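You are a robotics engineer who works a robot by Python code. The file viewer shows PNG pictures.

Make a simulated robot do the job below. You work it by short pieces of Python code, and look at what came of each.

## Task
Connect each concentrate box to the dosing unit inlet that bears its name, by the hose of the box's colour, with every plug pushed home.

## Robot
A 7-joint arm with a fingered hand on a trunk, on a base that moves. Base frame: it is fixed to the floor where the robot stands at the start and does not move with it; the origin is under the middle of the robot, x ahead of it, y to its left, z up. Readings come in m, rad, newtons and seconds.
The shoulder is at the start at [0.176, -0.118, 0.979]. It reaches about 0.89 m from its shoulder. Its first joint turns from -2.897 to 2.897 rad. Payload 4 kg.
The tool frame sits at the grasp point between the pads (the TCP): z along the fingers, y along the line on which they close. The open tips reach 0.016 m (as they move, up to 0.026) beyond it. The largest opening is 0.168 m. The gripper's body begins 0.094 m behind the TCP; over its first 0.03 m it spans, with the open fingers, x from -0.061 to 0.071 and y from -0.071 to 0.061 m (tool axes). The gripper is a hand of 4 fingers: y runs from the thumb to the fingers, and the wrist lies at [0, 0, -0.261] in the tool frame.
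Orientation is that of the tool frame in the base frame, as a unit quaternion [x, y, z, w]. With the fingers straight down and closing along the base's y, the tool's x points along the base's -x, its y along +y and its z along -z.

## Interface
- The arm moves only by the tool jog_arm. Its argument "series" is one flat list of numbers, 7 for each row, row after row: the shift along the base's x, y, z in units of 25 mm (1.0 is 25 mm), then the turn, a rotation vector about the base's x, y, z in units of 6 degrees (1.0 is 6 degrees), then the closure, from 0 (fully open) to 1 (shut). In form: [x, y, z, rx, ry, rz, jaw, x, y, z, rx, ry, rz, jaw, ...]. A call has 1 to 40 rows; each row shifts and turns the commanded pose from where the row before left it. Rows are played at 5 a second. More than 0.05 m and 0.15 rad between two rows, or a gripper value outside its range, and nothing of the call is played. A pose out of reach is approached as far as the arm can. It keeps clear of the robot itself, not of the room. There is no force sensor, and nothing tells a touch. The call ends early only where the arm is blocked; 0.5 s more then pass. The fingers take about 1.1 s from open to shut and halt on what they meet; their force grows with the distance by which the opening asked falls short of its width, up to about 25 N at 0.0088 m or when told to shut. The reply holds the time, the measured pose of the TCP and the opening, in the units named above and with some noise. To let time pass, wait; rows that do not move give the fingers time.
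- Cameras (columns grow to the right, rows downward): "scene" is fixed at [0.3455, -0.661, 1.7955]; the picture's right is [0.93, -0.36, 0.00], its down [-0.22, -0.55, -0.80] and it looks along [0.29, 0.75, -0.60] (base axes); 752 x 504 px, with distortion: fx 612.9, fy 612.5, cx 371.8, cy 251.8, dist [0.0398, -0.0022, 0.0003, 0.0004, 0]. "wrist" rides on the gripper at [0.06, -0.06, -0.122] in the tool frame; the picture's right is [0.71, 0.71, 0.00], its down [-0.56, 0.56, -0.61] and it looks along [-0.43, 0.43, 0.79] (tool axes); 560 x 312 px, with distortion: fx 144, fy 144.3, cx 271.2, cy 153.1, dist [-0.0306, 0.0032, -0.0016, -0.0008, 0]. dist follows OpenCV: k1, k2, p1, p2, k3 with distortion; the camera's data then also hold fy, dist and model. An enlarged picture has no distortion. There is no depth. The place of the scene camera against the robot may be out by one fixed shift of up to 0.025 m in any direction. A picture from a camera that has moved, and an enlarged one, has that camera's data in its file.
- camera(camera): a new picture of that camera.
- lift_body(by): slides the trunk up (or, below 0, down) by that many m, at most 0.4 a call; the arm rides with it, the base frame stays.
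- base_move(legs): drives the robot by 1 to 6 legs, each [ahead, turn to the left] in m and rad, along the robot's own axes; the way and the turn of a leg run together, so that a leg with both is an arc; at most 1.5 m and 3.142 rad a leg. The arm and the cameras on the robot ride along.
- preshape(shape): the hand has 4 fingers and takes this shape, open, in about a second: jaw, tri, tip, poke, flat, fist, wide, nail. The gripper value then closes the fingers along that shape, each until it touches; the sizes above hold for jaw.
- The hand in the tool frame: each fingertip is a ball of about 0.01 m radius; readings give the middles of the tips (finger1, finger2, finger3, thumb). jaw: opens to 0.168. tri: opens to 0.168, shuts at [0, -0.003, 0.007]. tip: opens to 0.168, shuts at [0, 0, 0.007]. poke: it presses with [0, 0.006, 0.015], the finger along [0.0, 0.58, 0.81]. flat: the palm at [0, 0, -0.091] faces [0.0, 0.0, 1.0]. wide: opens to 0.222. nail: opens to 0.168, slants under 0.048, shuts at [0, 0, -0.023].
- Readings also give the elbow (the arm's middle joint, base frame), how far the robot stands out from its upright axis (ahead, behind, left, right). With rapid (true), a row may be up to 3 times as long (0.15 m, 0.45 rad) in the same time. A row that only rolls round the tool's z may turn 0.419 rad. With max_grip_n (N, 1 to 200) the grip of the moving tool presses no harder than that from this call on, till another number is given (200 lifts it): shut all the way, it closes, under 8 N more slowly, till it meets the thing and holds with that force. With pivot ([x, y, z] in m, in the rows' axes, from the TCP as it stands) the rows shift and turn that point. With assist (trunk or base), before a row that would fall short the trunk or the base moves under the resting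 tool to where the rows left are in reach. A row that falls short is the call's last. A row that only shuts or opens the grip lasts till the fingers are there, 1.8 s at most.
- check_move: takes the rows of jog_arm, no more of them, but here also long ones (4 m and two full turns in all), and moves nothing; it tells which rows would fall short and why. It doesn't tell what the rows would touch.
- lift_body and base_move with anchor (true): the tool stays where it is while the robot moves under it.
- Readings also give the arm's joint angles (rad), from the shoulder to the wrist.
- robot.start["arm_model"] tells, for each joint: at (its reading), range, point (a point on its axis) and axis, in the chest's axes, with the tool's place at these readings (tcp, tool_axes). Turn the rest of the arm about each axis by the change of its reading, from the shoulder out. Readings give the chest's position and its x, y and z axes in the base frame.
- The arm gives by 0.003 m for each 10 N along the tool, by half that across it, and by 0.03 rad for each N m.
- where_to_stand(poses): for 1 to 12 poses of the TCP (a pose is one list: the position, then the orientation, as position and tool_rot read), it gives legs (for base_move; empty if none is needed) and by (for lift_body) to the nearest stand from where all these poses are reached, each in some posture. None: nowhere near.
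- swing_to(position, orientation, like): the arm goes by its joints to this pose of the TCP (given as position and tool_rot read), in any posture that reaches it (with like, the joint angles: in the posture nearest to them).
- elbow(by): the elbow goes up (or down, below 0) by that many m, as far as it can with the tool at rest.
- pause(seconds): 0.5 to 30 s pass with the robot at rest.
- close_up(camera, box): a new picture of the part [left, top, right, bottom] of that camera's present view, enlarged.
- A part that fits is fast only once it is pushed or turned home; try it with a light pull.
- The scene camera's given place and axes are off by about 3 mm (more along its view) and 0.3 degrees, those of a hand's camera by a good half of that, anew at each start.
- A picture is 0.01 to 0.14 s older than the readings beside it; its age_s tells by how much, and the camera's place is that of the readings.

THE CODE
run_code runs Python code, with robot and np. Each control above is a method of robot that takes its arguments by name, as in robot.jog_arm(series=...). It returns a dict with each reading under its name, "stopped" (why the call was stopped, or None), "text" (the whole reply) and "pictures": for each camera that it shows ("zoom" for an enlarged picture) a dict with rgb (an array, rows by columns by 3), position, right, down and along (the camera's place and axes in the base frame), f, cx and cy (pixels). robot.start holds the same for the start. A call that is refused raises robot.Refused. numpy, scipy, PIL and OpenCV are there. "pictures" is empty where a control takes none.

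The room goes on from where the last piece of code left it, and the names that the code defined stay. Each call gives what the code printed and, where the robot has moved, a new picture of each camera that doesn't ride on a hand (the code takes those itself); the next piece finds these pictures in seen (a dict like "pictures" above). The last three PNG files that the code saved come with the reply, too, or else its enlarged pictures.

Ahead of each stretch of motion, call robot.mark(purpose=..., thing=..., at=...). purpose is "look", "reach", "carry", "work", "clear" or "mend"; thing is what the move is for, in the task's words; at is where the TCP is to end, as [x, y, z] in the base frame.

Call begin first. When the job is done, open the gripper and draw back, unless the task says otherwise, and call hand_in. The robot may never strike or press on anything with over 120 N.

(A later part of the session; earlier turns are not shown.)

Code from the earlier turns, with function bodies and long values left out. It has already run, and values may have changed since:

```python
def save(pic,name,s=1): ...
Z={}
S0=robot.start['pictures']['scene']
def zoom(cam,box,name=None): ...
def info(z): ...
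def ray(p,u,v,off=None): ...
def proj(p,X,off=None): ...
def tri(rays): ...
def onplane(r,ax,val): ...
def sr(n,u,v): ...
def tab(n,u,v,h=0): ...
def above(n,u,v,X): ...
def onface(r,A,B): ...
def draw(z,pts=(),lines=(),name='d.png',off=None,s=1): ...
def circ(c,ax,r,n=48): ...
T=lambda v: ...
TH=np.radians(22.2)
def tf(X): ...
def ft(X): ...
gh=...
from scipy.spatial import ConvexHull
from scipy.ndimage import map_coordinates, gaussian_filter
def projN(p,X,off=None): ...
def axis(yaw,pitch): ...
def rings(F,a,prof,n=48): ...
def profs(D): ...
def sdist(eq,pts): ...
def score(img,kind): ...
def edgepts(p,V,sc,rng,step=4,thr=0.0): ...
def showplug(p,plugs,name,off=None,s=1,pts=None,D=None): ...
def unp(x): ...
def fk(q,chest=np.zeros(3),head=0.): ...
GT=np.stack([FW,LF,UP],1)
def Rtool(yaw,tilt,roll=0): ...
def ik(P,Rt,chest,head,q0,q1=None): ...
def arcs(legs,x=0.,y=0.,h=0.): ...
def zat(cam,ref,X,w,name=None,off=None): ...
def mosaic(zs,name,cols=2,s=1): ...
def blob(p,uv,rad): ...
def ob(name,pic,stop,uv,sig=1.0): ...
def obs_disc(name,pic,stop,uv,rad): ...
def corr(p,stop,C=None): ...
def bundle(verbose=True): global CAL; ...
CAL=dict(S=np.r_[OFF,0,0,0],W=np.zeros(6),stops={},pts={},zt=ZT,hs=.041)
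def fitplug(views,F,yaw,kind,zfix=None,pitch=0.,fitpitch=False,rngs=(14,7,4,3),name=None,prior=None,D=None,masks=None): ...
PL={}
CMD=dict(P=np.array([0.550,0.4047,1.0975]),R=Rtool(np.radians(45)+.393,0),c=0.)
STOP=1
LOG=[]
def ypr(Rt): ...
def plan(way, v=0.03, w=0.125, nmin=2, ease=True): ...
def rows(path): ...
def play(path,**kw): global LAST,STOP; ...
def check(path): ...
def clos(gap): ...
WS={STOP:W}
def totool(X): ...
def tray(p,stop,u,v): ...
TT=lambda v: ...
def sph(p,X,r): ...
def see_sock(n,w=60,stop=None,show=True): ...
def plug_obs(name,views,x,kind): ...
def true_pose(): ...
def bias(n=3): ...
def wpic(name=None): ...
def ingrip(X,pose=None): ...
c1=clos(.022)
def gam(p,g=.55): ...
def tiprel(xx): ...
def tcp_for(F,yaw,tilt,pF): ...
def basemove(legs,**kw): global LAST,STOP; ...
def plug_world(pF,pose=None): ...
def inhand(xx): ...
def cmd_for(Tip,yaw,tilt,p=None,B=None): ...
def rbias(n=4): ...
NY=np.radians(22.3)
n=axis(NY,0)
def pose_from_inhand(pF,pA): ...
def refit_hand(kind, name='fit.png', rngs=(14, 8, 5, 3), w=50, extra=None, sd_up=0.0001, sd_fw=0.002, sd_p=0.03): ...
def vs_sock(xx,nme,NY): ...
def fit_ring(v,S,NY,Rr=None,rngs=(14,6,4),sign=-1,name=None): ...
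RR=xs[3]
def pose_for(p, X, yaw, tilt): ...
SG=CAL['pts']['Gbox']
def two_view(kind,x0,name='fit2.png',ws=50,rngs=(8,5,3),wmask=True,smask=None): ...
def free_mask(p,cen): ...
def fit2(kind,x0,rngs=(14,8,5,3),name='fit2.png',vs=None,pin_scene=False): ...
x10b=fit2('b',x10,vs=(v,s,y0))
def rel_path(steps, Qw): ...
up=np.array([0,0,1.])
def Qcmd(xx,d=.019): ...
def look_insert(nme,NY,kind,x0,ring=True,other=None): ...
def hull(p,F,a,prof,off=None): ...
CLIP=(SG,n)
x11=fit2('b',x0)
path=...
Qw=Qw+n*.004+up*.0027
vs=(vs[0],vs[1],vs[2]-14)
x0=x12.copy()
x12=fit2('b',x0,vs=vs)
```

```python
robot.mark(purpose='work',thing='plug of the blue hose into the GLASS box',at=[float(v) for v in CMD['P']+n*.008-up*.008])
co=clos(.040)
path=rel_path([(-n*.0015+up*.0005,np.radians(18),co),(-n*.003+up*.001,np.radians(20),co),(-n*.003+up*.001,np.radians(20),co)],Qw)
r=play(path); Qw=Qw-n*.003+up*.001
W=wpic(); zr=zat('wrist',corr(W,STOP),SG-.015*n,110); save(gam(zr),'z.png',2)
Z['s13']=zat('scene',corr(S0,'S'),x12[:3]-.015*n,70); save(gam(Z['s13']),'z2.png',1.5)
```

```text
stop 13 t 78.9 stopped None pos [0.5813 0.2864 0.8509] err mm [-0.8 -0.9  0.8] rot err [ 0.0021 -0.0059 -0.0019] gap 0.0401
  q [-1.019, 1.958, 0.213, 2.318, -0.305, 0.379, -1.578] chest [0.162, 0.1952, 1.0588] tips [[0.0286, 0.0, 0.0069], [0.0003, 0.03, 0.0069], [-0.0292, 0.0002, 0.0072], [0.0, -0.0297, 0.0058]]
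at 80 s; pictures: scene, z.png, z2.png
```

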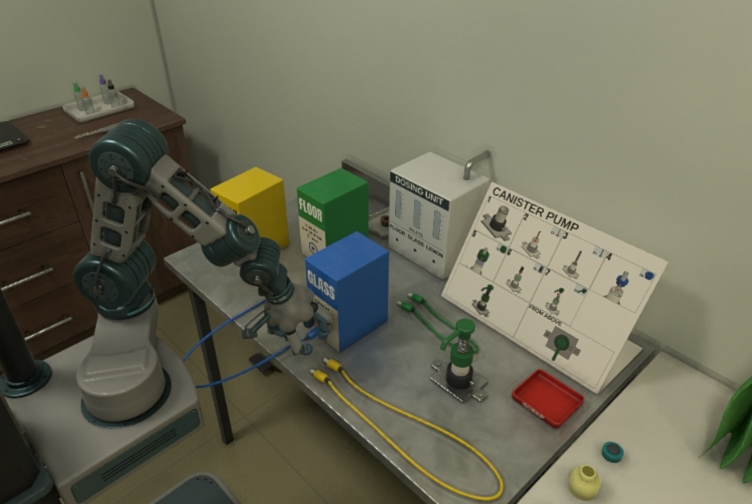

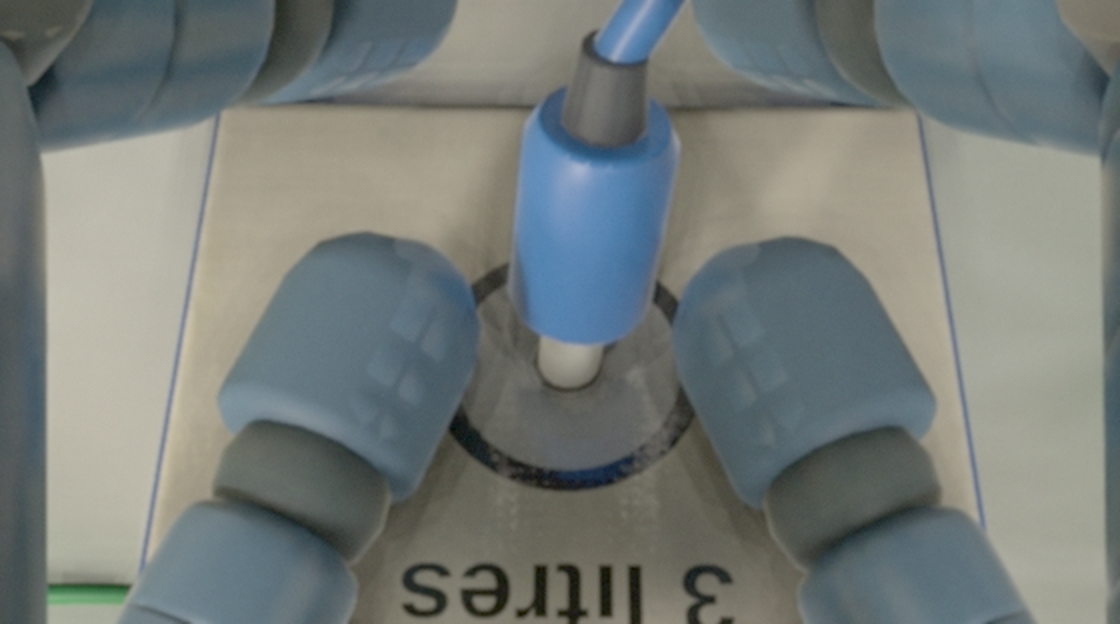

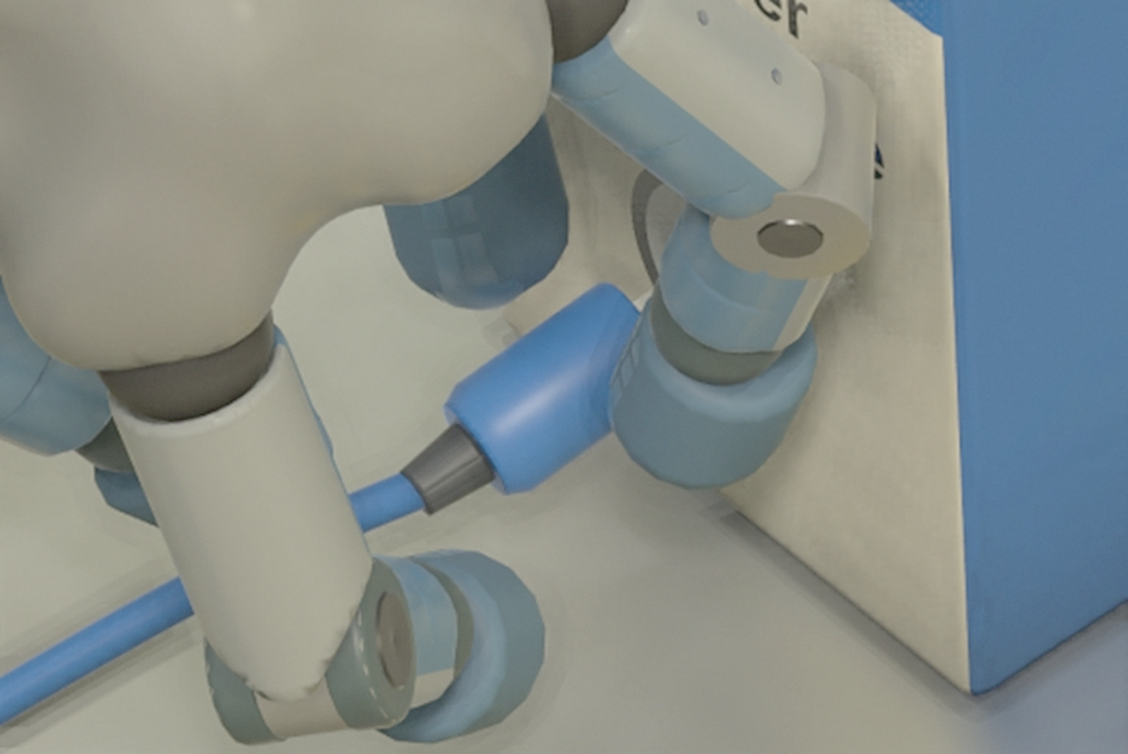

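```python
def ring_fix(nme,NY):
    S=CAL['pts'][nme]; CAL['stops'].pop(STOP,None)
    vr=corr(zat('wrist',corr(WS[STOP],STOP),S,70),STOP)
    xr,k=fit_ring(vr,S,NY,Rr=RR,rngs=(18,8,4)); print('ring',((xr[:3]-S)*1000).round(1),k)
    o,d=ray(vr,*proj(vr,xr[:3])); e=np.zeros(6); e[:3]=(S-o)-d*((S-o)@d); CAL['stops'][STOP]=e
ring_fix('Gbox',NY)
def free_views(x0,ws=80):
    c=x0[:3]-.010*axis(*x0[3:])
    return corr(zat('wrist',corr(WS[STOP],STOP),c,ws),STOP),corr(zat('scene',corr(S0,'S'),c,60),'S'),-1000
x0=x12.copy(); x0[3]-=.09
x13=fit2('b',x0,vs=free_views(x0),rngs=(20,12,8,5,3)); vs_sock(x13,'Gbox',NY); inhand(x13); tiprel(x13)
```

```text
ring [-0.5  0.6 -0.6] 80
fit2 [0.6101 0.2991 0.8421] [15.8 12.9] [143, 46, 164]
tip vs socket mm: along 1.8 left 0.0 up 0.1 | yaw -6.5 pitch 12.9
in hand: F [ 0.026   0.0014 -0.0196] yaw -6.5 pitch -7.3
  tip along -0.0492 lat 0.0131 up 0.0071
  tip along -0.0088 lat 0.0188 up 0.0125
  tip along -0.0042 lat -0.0229 up 0.0111
  tip along -0.0455 lat -0.0280 up 0.0070
at 80 s; pictures: fit2.png, _fit2.png
```

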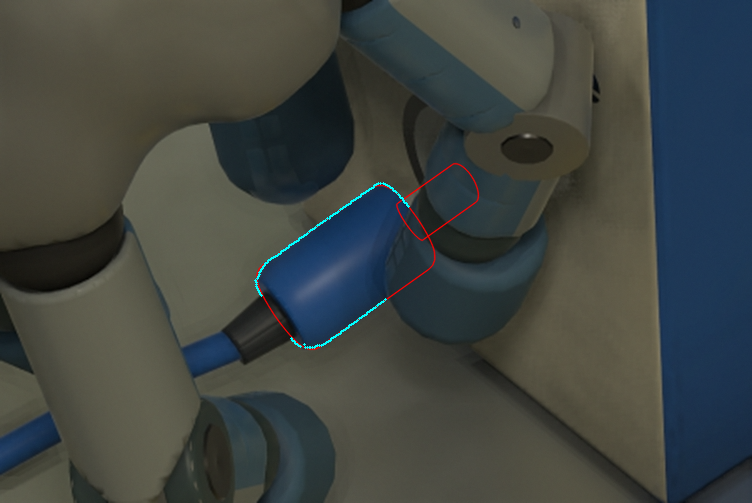

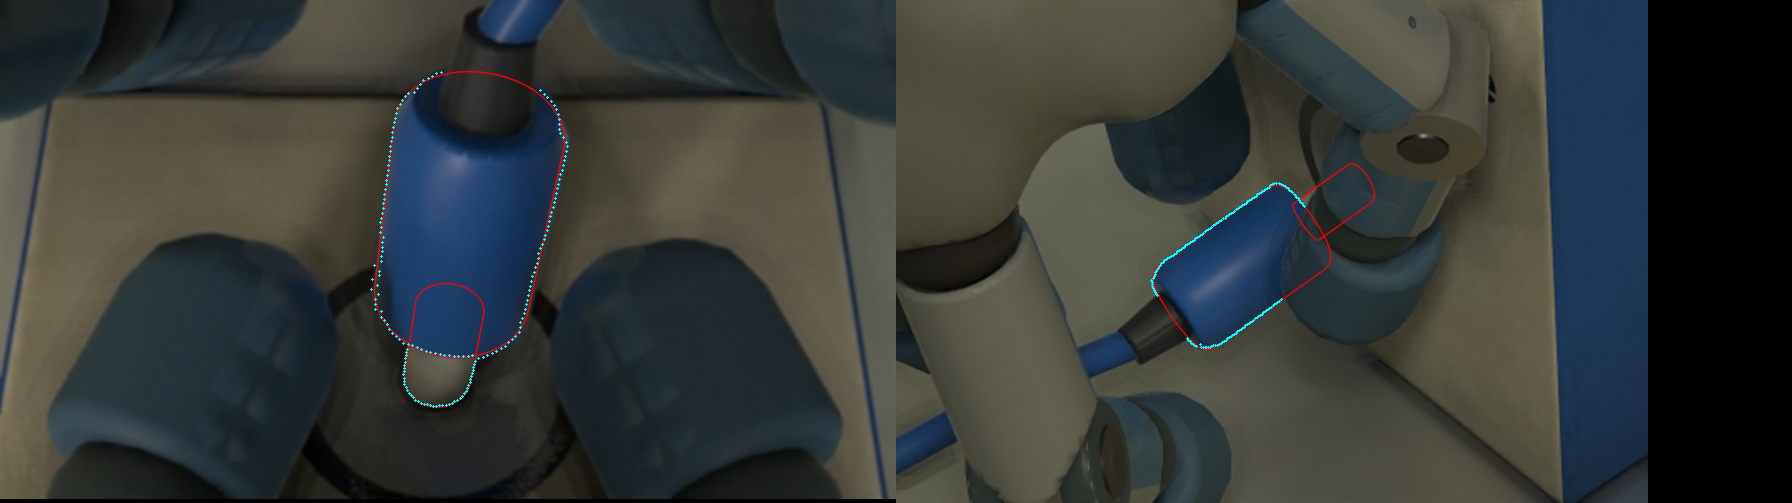

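```python
def trace(kind,start,d0,views,nst=10,step=.008,thr=.3):
    SC=[gaussian_filter(np.minimum(score(p['rgb'],kind),.9),2) for p in views]; pts=[np.array(start)]; d=np.array(d0)
    for i in range(nst):
        best=None
        for ay in np.radians(np.arange(-24,25,2)):
            for ap in np.radians(np.arange(-24,25,2)):
                dd=axis(np.arctan2(d[1],d[0])+ay,np.arcsin(d[2])+ap); X=pts[-1]+dd*step*np.array([[.5],[1.]]); s=-.25*(ay**2+ap**2)
                for p,sc in zip(views,SC):
                    q=projN(p,X); s+=map_coordinates(sc,[q[:,1],q[:,0]],order=1,mode='constant').mean()
                if best is None or s>best[0]: best=(s,dd)
        d=best[1]; pts.append(pts[-1]+d*step)
    return np.array(pts)
a13=axis(*x13[3:]); E0=x13[:3]-.038*a13
hv=[corr(zat('wrist',corr(W,STOP),E0-.025*a13,130),STOP),corr(zat('scene',corr(S0,'S'),E0-.025*a13,80),'S')]
save(gam(hv[0]),'z.png',2); save(gam(hv[1]),'z2.png',1.5)
print(proj(hv[0],E0)*2,proj(hv[1],E0)*1.5)
```

```text
[525.8387 502.6752] [698.0698 287.8493]
at 80 s; pictures: z.png, z2.png
```

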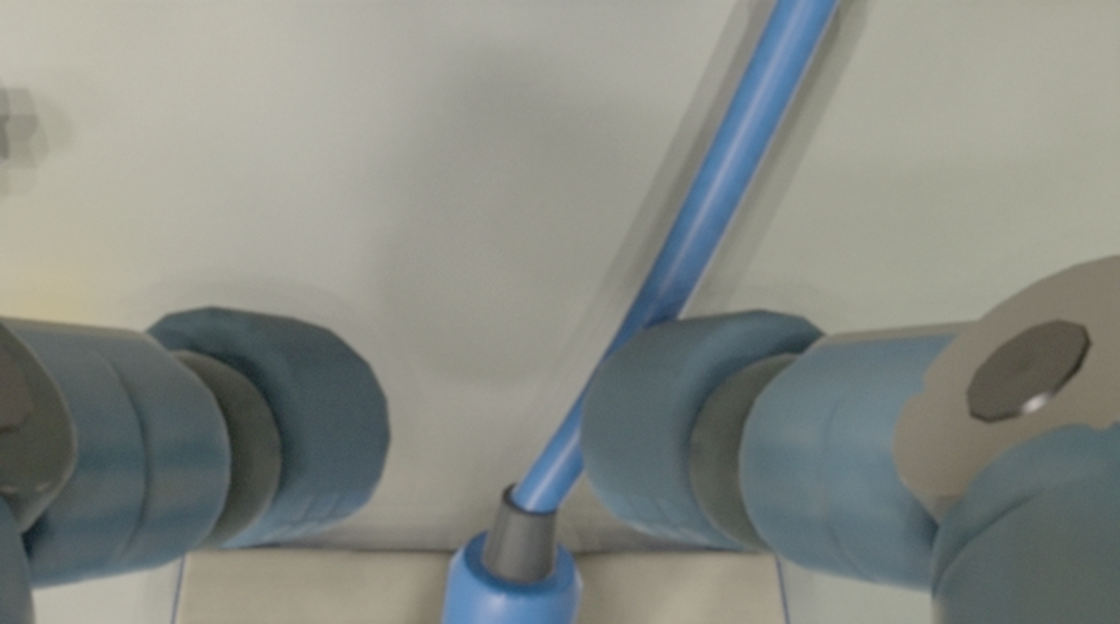

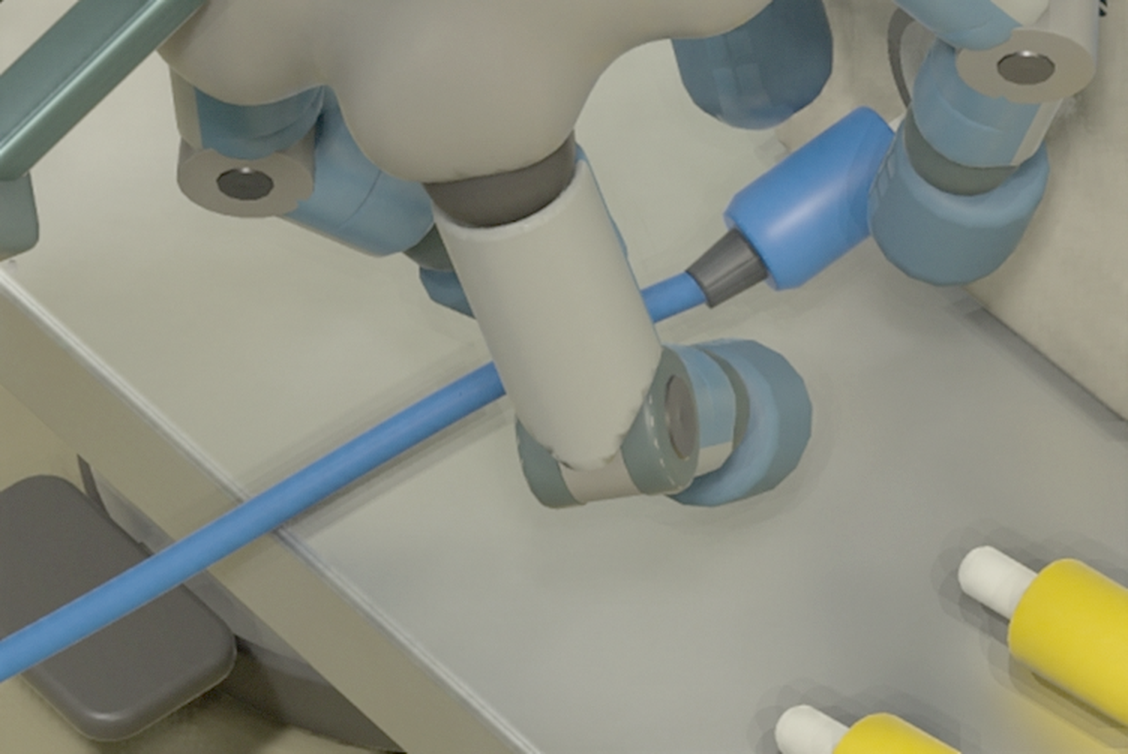

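```python
def hose_pts(wuv,suv,vw,vs_,sw=2,ss=1.5):
    (o,d1),(_,d2)=ray(vs_,suv[0][0]/ss,suv[0][1]/ss),ray(vs_,suv[1][0]/ss,suv[1][1]/ss); nn=np.cross(d1,d2); out=[]
    for u,v in wuv:
        ow,dw=ray(vw,u/sw,v/sw); out.append(ow+dw*((o-ow)@nn)/(dw@nn))
    return np.array(out)
HP=hose_pts([(535,497),(566,455),(680,260),(805,0)],[(660,303),(300,488)],*hv)
ln=axis(NY+np.pi/2,0); SF=np.stack([n,ln,up],0)
print((HP-SG)@SF.T)
HL=np.concatenate([np.linspace(HP[i],HP[i+1],20) for i in range(3)])
def fingers(P,R,gap):
    r=gap/2+.01; rm=.0545+.29*r; tips=[];mids=[]
    for d in ([1,0,0],[0,1,0],[-1,0,0],[0,-1,0]):
        d=np.array(d,float); tips.append(P+R@(d*(r+.001)+[0,0,.007])); mids.append(P+R@(d*rm+[0,0,-.036]))
    return np.array(tips),np.array(mids)
def clear(P,R,gap,xx,S,nn,HL=None):
    t,m=fingers(P,R,gap); a=axis(*xx[3:]); B=np.linspace(xx[:3]-.002*a,xx[:3]-.026*a,20)
    o='table %.1f face %.1f barrel %s'%((t[:,2].min()-.011-CAL['zt'])*1e3,(-((m-S)@nn).max()-.0105)*1e3,np.round([(np.linalg.norm(B-q,axis=1).min()-.0187)*1e3 for q in t[1:3]],1))
    if HL is not None: o+=' hose %s'%np.round([(np.linalg.norm(HL-q,axis=1).min()-.0132)*1e3 for q in t[[0,3]]],1)
    return o
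def grip_pose(xx,d,below,yaw,tilt,a_c=.0175,lat=0.):
    Q=xx[:3]-d*axis(*xx[3:]); R=Rtool(yaw,tilt)
    return Q-R@GT@np.array([a_c,-lat,-.007+below]),R
Pt,Rt=true_pose(); print('now',clear(Pt,Rt,.040,x13,SG,n,HL))
for dy in (0,-6.5,-10):
  for gp in (.040,.046):
    for tl in (28,31):
        P,R=grip_pose(x13,.0165,.002,NY+np.radians(dy),np.radians(tl))
        print(dy,gp,tl,clear(P,R,gp,x13,SG,n,HL))
```

```text
[[-0.0492  0.007  -0.0119]
 [-0.0527  0.0108 -0.0157]
 [-0.0727  0.0231 -0.0271]
 [-0.098   0.0329 -0.0351]]
now table 25.1 face 2.7 barrel [4.4 8. ] hose [ 0.5 18.1]
0 0.04 28 table 6.0 face 12.3 barrel [3.6 2.6] hose [-4.5 18.8]
0 0.04 31 table 4.2 face 14.9 barrel [3.6 2.6] hose [-3.  19.3]
0 0.046 28 table 5.0 face 11.8 barrel [5.9 4.4] hose [-3.8 21.7]
0 0.046 31 table 3.1 face 14.4 barrel [5.9 4.4] hose [-2.3 22.1]
-6.5 0.04 28 table 6.0 face 7.3 barrel [3.2 3.2] hose [-0.1 16.5]
-6.5 0.04 31 table 4.2 face 9.8 barrel [3.2 3.2] hose [ 1. 17.]
-6.5 0.046 28 table 5.0 face 6.7 barrel [5.3 5.3] hose [ 0.9 19.3]
-6.5 0.046 31 table 3.1 face 9.3 barrel [5.3 5.3] hose [ 2.  19.7]
-10 0.04 28 table 6.0 face 4.6 barrel [2.9 3.5] hose [ 2.2 14.9]
-10 0.04 31 table 4.2 face 7.2 barrel [2.9 3.5] hose [ 3.3 15.4]
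-10 0.046 28 table 5.0 face 4.0 barrel [4.9 5.7] hose [ 3.4 17.6]
-10 0.046 31 table 3.1 face 6.5 barrel [4.9 5.7] hose [ 4.4 18. ]
at 80 s; pictures: none, as the robot has not moved
```

```python
Bq=np.mean([l[3]-l[1] for l in LOG[-5:]],0); print('bias',Bq)
yg=NY+np.radians(-6.5); tg_=np.radians(31); co=clos(.044)
P,R=grip_pose(x13,.0175,.002,yg,tg_)
P1=P+[0,0,.009]+.001*ln+.002*n
path=plan([(P1-Bq,yg,np.radians(25),co),(P-Bq,yg,tg_,co)],v=.005,w=.045)
for p_,R_,c_ in path: print(clear(p_+Bq,R_,.044,x13,SG,n,HL))
check(path)
```

```text
bias [-0.0021 -0.0008 -0.0006]
table 22.2 face 3.2 barrel [6.3 7. ] hose [ 0.8 18.1]
table 20.8 face 2.0 barrel [6.7 6.1] hose [ 1.4 16.2]
table 18.7 face 1.4 barrel [6.7 5.3] hose [ 2.  14.7]
table 15.6 face 2.1 barrel [6.6 4.4] hose [ 2.1 14.1]
table 11.6 face 4.6 barrel [6.2 3.8] hose [ 1.4 15. ]
table 7.4 face 7.4 barrel [5.6 3.9] hose [ 1.  16.8]
table 4.5 face 9.5 barrel [4.9 4.4] hose [ 1.1 18.3]
table 3.3 face 10.4 barrel [4.6 4.6] hose [ 1.2 19.1]
8 rows: every row is in reach
fingertips at the last pose, as now bent (base frame): [[0.559, 0.306, 0.817], [0.592, 0.316, 0.84], [0.604, 0.275, 0.839], [0.569, 0.265, 0.818]]
at 80 s; pictures: scene
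```

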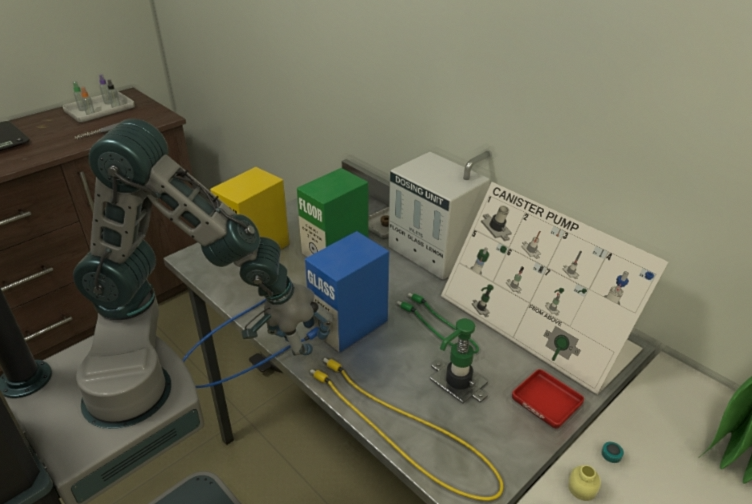

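```python
P1=P+[0,0,.009]+.0015*ln-.002*n
path=plan([(P1-Bq,yg,np.radians(26),co),(P-Bq,yg,tg_,co)],v=.005,w=.045)
print([clear(p_+Bq,R_,.044,x13,SG,n,HL) for p_,R_,c_ in path][1:4])
r=play(path)
W=wpic(); ring_fix('Gbox',NY)
x14=fit2('b',x13,vs=free_views(x13),rngs=(12,8,5,3)); vs_sock(x14,'Gbox',NY); inhand(x14); tiprel(x14)
```

```text
['table 21.3 face 4.8 barrel [7.2 6.5] hose [ 1.8 17.3]', 'table 19.4 face 5.5 barrel [7.4 5.8] hose [ 2.  16.5]', 'table 16.5 face 6.6 barrel [7.2 5. ] hose [ 1.6 16.1]']
stop 14 t 82.3 stopped None pos [0.5783 0.289  0.833 ] err mm [-0.6 -1.4 -1. ] rot err [-0.0015 -0.0048 -0.0012] gap 0.0439
  q [-1.122, 2.164, 0.29, 2.443, -0.426, 0.052, -1.611] chest [0.1622, 0.1951, 1.0591] tips [[0.0315, 0.0001, 0.0072], [-0.0001, 0.0314, 0.0058], [-0.0314, -0.0004, 0.0066], [-0.0006, -0.0306, 0.0057]]
ring [ 1.   1.6 -0.3] 146
fit2 [0.6088 0.2955 0.8417] [21.5 11.5] [1, 10, 22]
tip vs socket mm: along -0.5 left -1.5 up -0.6 | yaw -0.8 pitch 11.5
in hand: F [ 0.0312 -0.0008 -0.0086] yaw 5.9 pitch -19.6
  tip along -0.0483 lat 0.0276 up -0.0173
  tip along -0.0071 lat 0.0237 up -0.0009
  tip along -0.0115 lat -0.0207 up -0.0007
  tip along -0.0522 lat -0.0166 up -0.0145
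at 84 s; pictures: scene, fit2.png, _fit2.png
```

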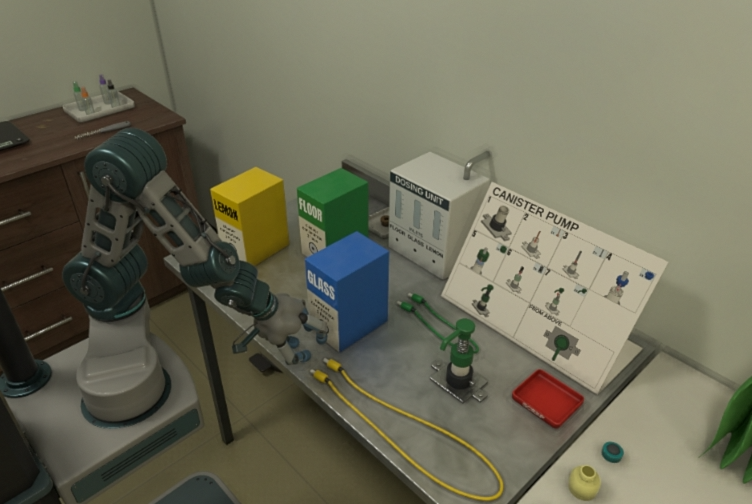

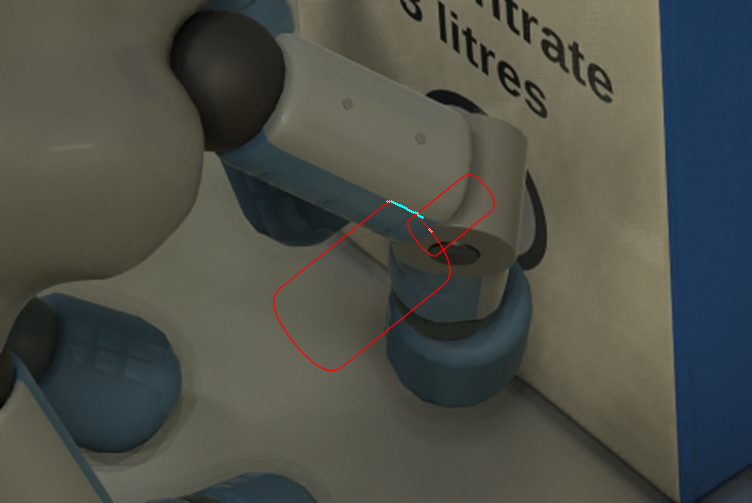

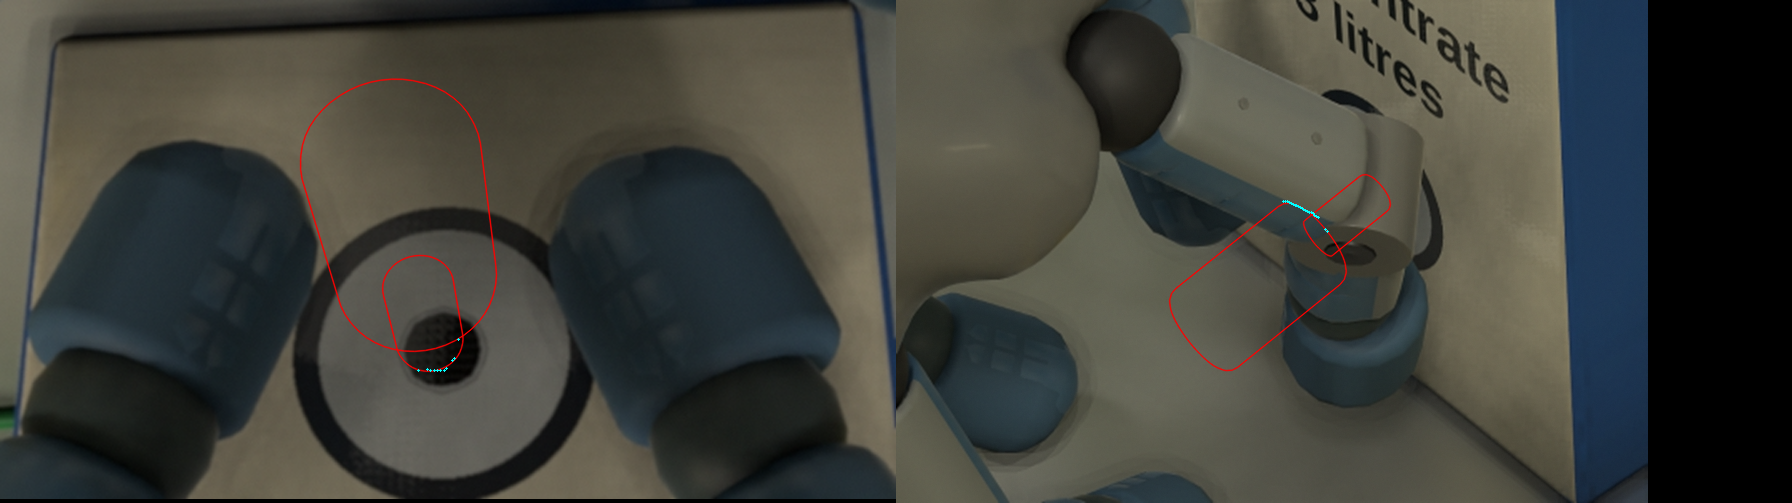

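```python
save(gam(W,.7),'w.png',2)
z=zoom('scene',[0,200,450,504]); save(gam(z,.7),'z.png',2)
z=zoom('wrist',[140,0,420,156]); save(gam(z,.7),'z2.png',2)
```

```text
at 84 s; pictures: w.png, z.png, z2.png
```

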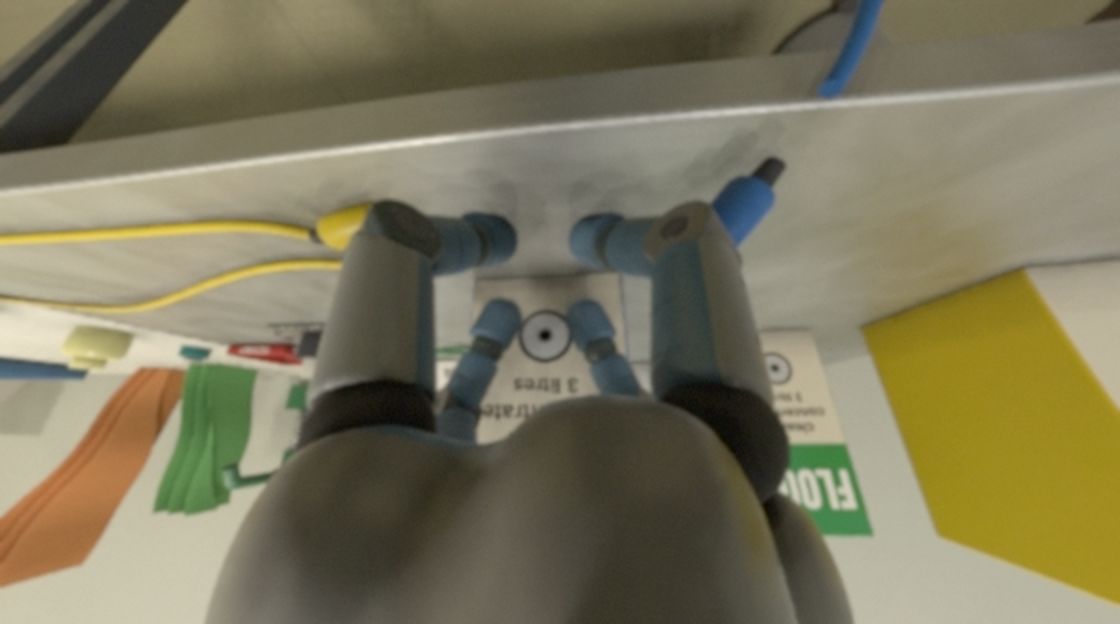

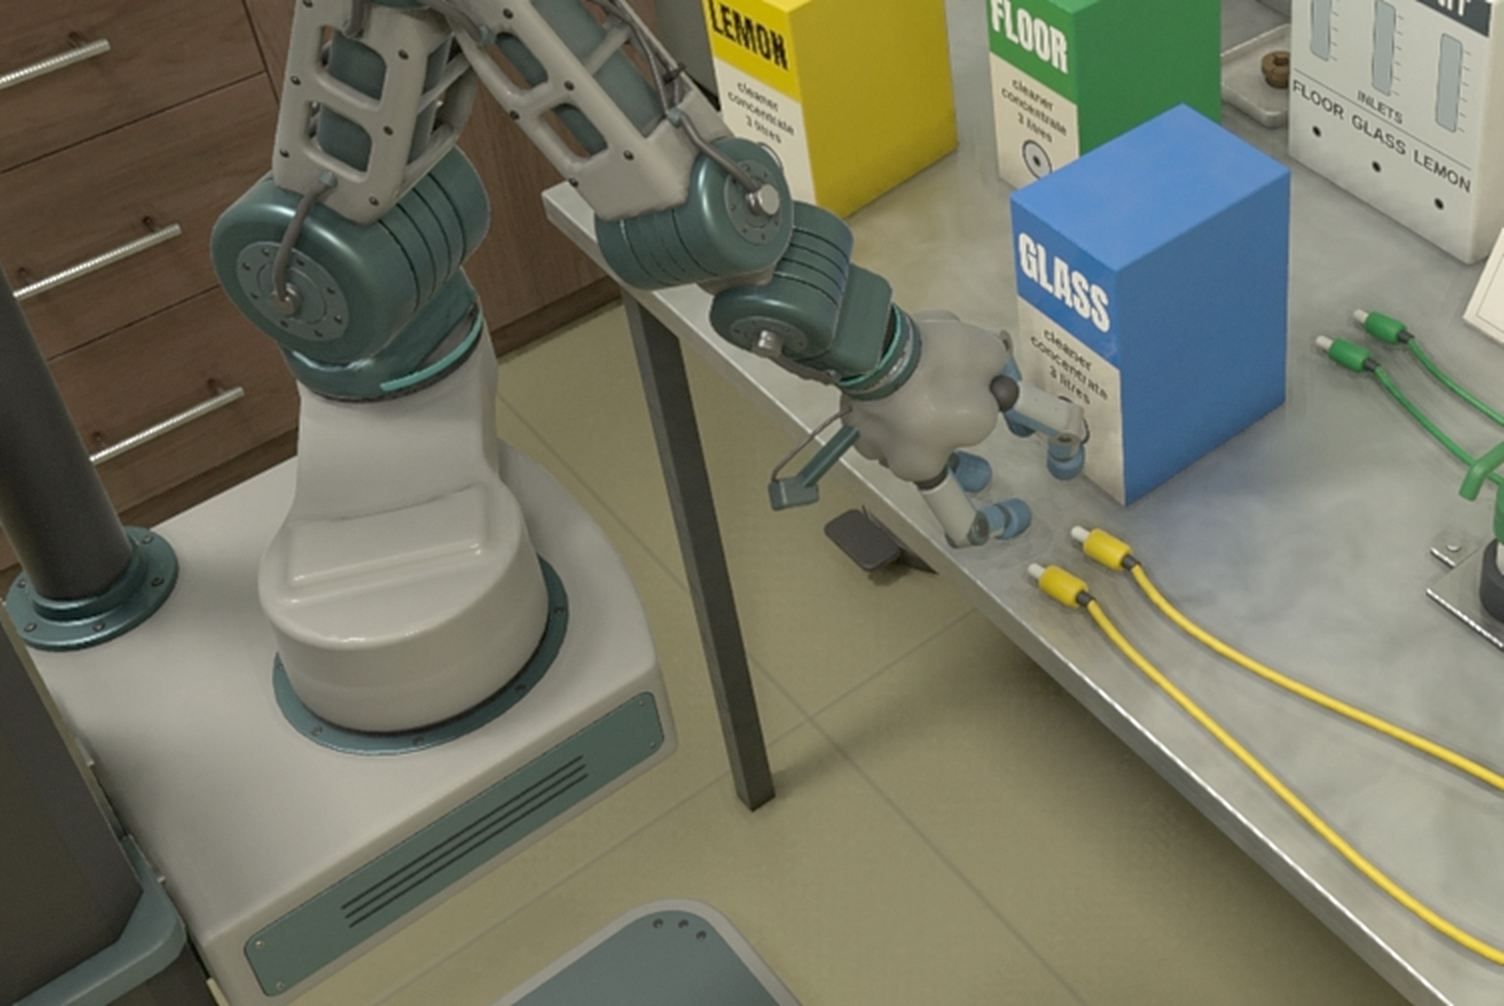

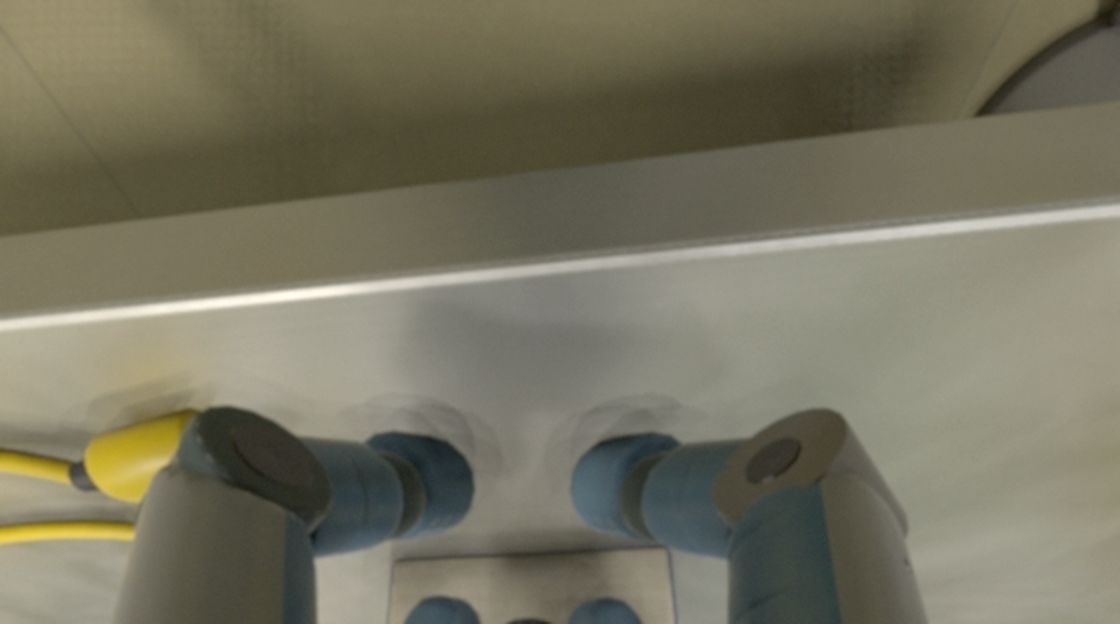

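```python
z=zoom('wrist',[330,20,450,140]); Z['e1']=z; save(gam(z,.7),'z.png',2.5); info(z)
zc=corr(z,STOP)
Wc=corr(W,STOP)
for uv in [(775,162),(765,182),(725,225),(828,95)]:
    print(uv,tf(onplane(ray(Wc,uv[0]/2,uv[1]/2),2,CAL['zt']+.009)),tf(onplane(ray(Wc,uv[0]/2,uv[1]/2),2,CAL['zt'])))
for uv in [(100,180),(560,124),(1000,84)]: print('edge',tf(onplane(ray(Wc,uv[0]/2,uv[1]/2),2,CAL['zt'])))
```

```text
{'position': [0.4473, 0.2537, 0.894], 'right': [-0.2703, 0.9628, -0.0019], 'down': [0.343, 0.0981, 0.9342], 'along': [0.8996, 0.2519, -0.3567], 'f': 352.8, 'cx': -25.4, 'cy': 343.9, 'age_s': 0.039} (312, 560, 3)
(775, 162) [0.5941 0.1375 0.8101] [0.6032 0.1455 0.8011]
(765, 182) [0.6039 0.1396 0.8101] [0.6139 0.1477 0.8011]
(725, 225) [0.6307 0.1367 0.8101] [0.6437 0.1445 0.8011]
(828, 95) [0.5707 0.1382 0.8101] [0.5772 0.1462 0.8011]
edge [ 0.5792 -0.1396  0.8011]
edge [0.5791 0.0616 0.8011]
edge [0.5782 0.1972 0.8011]
at 84 s; pictures: z.png
```

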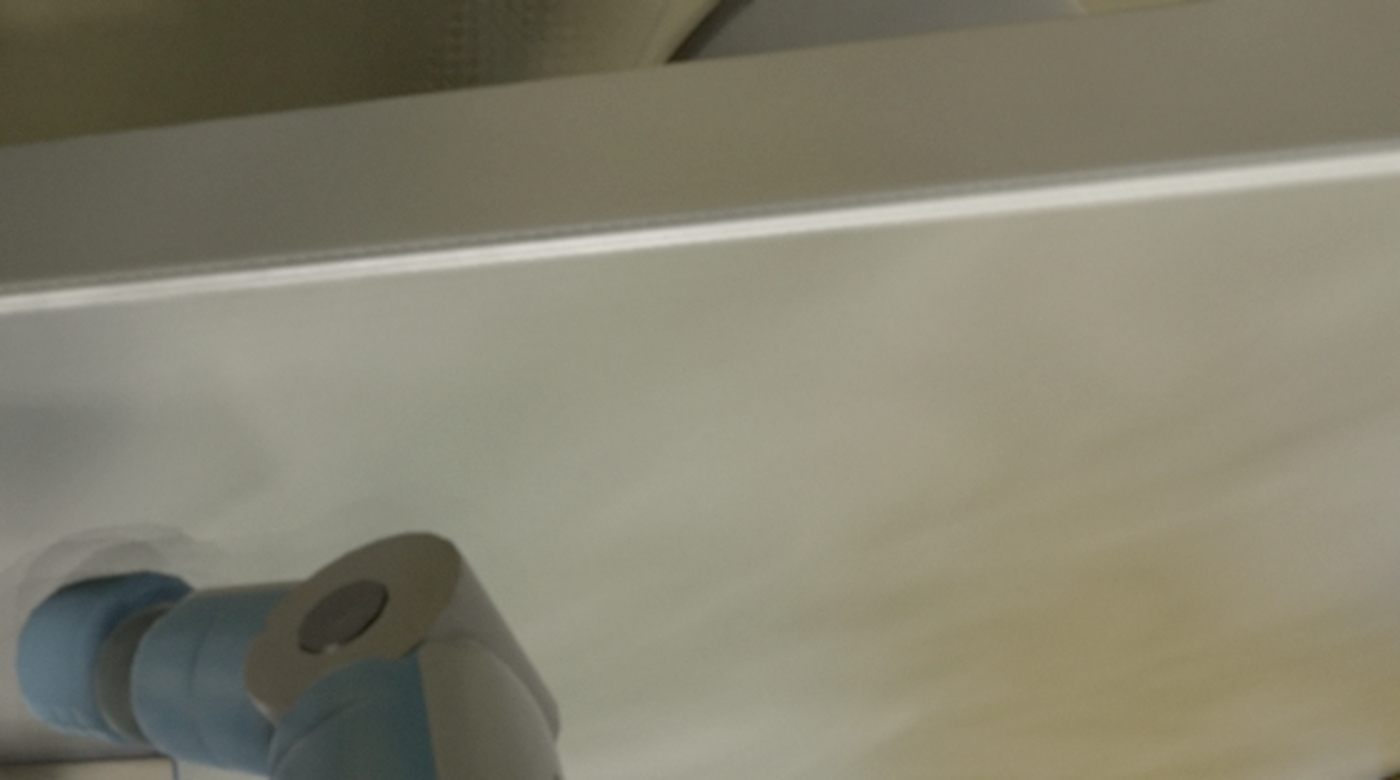

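```python
W=wpic(); save(gam(W,.6),'w.png',2)
z=zoom('scene',[100,330,360,504]); save(gam(z,.55),'z.png',2)
Sc=corr(S0,'S')
for X in ([.55,.1,0],[.5,.2,0],[.6,.1,0],[.7,.1,0],[.45,.15,.25],[.55,.3,0]): print(X,proj(Sc,ft(X)),proj(corr(W,STOP),ft(X)))
```

```text
[0.55, 0.1, 0] [287.0449 551.3822] [ 287.2469 -162.9659]
[0.5, 0.2, 0] [253.1514 538.7192] [ 335.582  -251.0724]
[0.6, 0.1, 0] [300.5842 539.7527] [ 287.359  -119.7749]
[0.7, 0.1, 0] [326.4029 517.6148] [287.7545 -61.5554]
[0.45, 0.15, 0.25] [237.8629 514.396 ] [ 357.8362 -533.0075]
[0.55, 0.3, 0] [248.1939 505.074 ] [ 370.1784 -190.6955]
at 84 s; pictures: w.png, z.png
```

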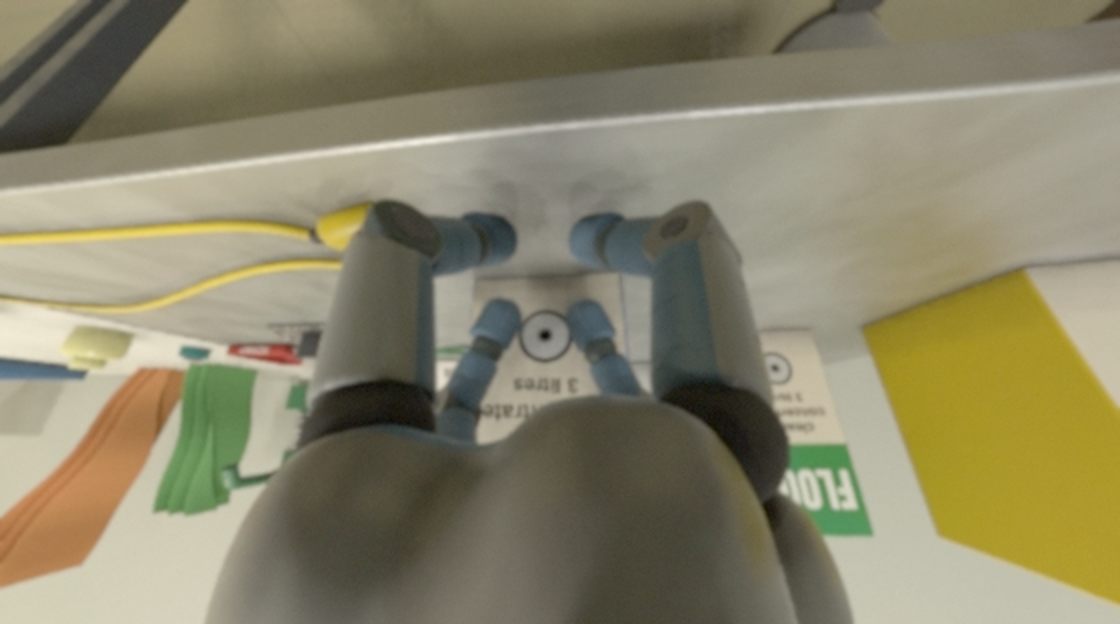

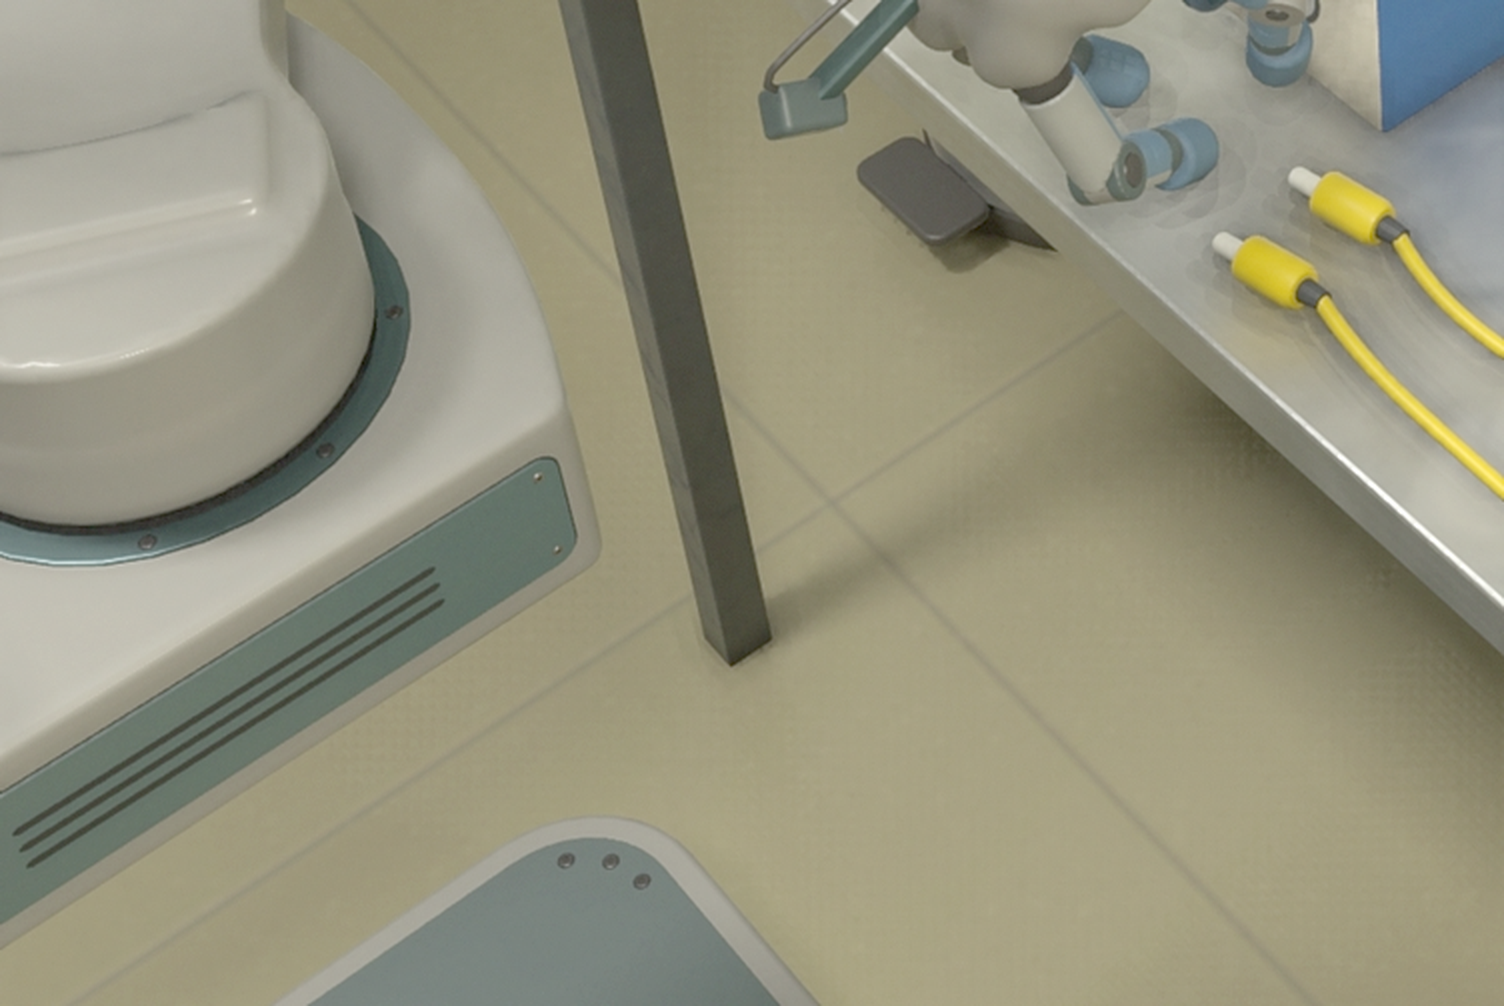

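```python
CLIP=None; zt=.8007
Sc=corr(S0,'S')
Z['sg']=zat('scene',Sc,ft([.915,-.01,.81]),60); v=corr(Z['sg'],'S'); g0=corr(Z['gp'],'S')
for nme,(f,b) in dict(g1=((154,155),(215,183)),g2=((222,104),(281,130))).items():
    A=onplane(ray(g0,*f),2,zt+.0088);B=onplane(ray(g0,*b),2,zt+.0088)
    x,m,k=fitplug([v],A,np.arctan2(*(A-B)[[1,0]]),'g',zfix=zt+.0088,name=nme+'.png'); PL[nme]=x
    print(nme,x[:3],tf(x[:3]),np.degrees(x[3]-TH),m,k)
def stab(nm,u,v_,h=0): return tf(onplane(ray(corr(Z[nm],'S'),u,v_),2,zt+h))
print('blue box',[stab('bb',*uv,.2).round(3) for uv in [(211,130),(336,219),(537,102),(412,24)]],stab('bb',531,371))
print('green box',[stab('bg',*uv,.2).round(3) for uv in [(200,129),(326,201),(528,100),(404,35)]])
print('yellow box',[stab('by',*uv,.2).round(3) for uv in [(203,127),(324,191),(521,85),(401,30)]])
print('sign',stab('c',455,55),stab('c',752,238),'pump',stab('c',431,234),stab('c',500,284),stab('c',554,243))
o,d=ray(corr(Z['a'],'S'),566,141); A=stab('c',455,55); ot,dt=tf(o),tf(d); print('sign top left',ot+dt*(A[1]-ot[1])/dt[1])
print(np.array([stab('gp',*uv,.003)[:2] for uv in gh]).round(3).tolist())
```

```text
g1 [0.8306 0.3427 0.8095] [0.8985 0.0035 0.8095] 99.97770323620233 0.8691901933333526 208
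g2 [0.8668 0.3609 0.8095] [0.9389 0.0066 0.8095] 100.02219740206219 0.7264810397939385 179
blue box [array([0.694, 0.099, 1.001]), array([ 0.693, -0.006,  1.001]), array([ 0.842, -0.005,  1.001]), array([0.843, 0.099, 1.001])] [ 0.8397 -0.0066  0.8007]
green box [array([0.86 , 0.342, 1.001]), array([0.863, 0.238, 1.001]), array([1.012, 0.242, 1.001]), array([1.011, 0.346, 1.001])]
yellow box [array([0.703, 0.485, 1.001]), array([0.714, 0.38 , 1.001]), array([0.863, 0.4  , 1.001]), array([0.85 , 0.503, 1.001])]
sign [ 0.9999 -0.0327  0.8007] [ 1.004  -0.4116  0.8007] pump [ 0.7811 -0.1939  0.8007] [ 0.7823 -0.2797  0.8007] [ 0.8591 -0.2833  0.8007]
sign top left [ 1.15   -0.0327  1.0613]
[[0.91, -0.029], [0.894, -0.072], [0.888, -0.131], [0.887, -0.164], [0.895, -0.199], [0.908, -0.213], [0.919, -0.21], [0.928, -0.183], [0.931, -0.136], [0.932, -0.082], [0.937, -0.052], [0.951, -0.025]]
at 84 s; pictures: g1.png, g2.png
```

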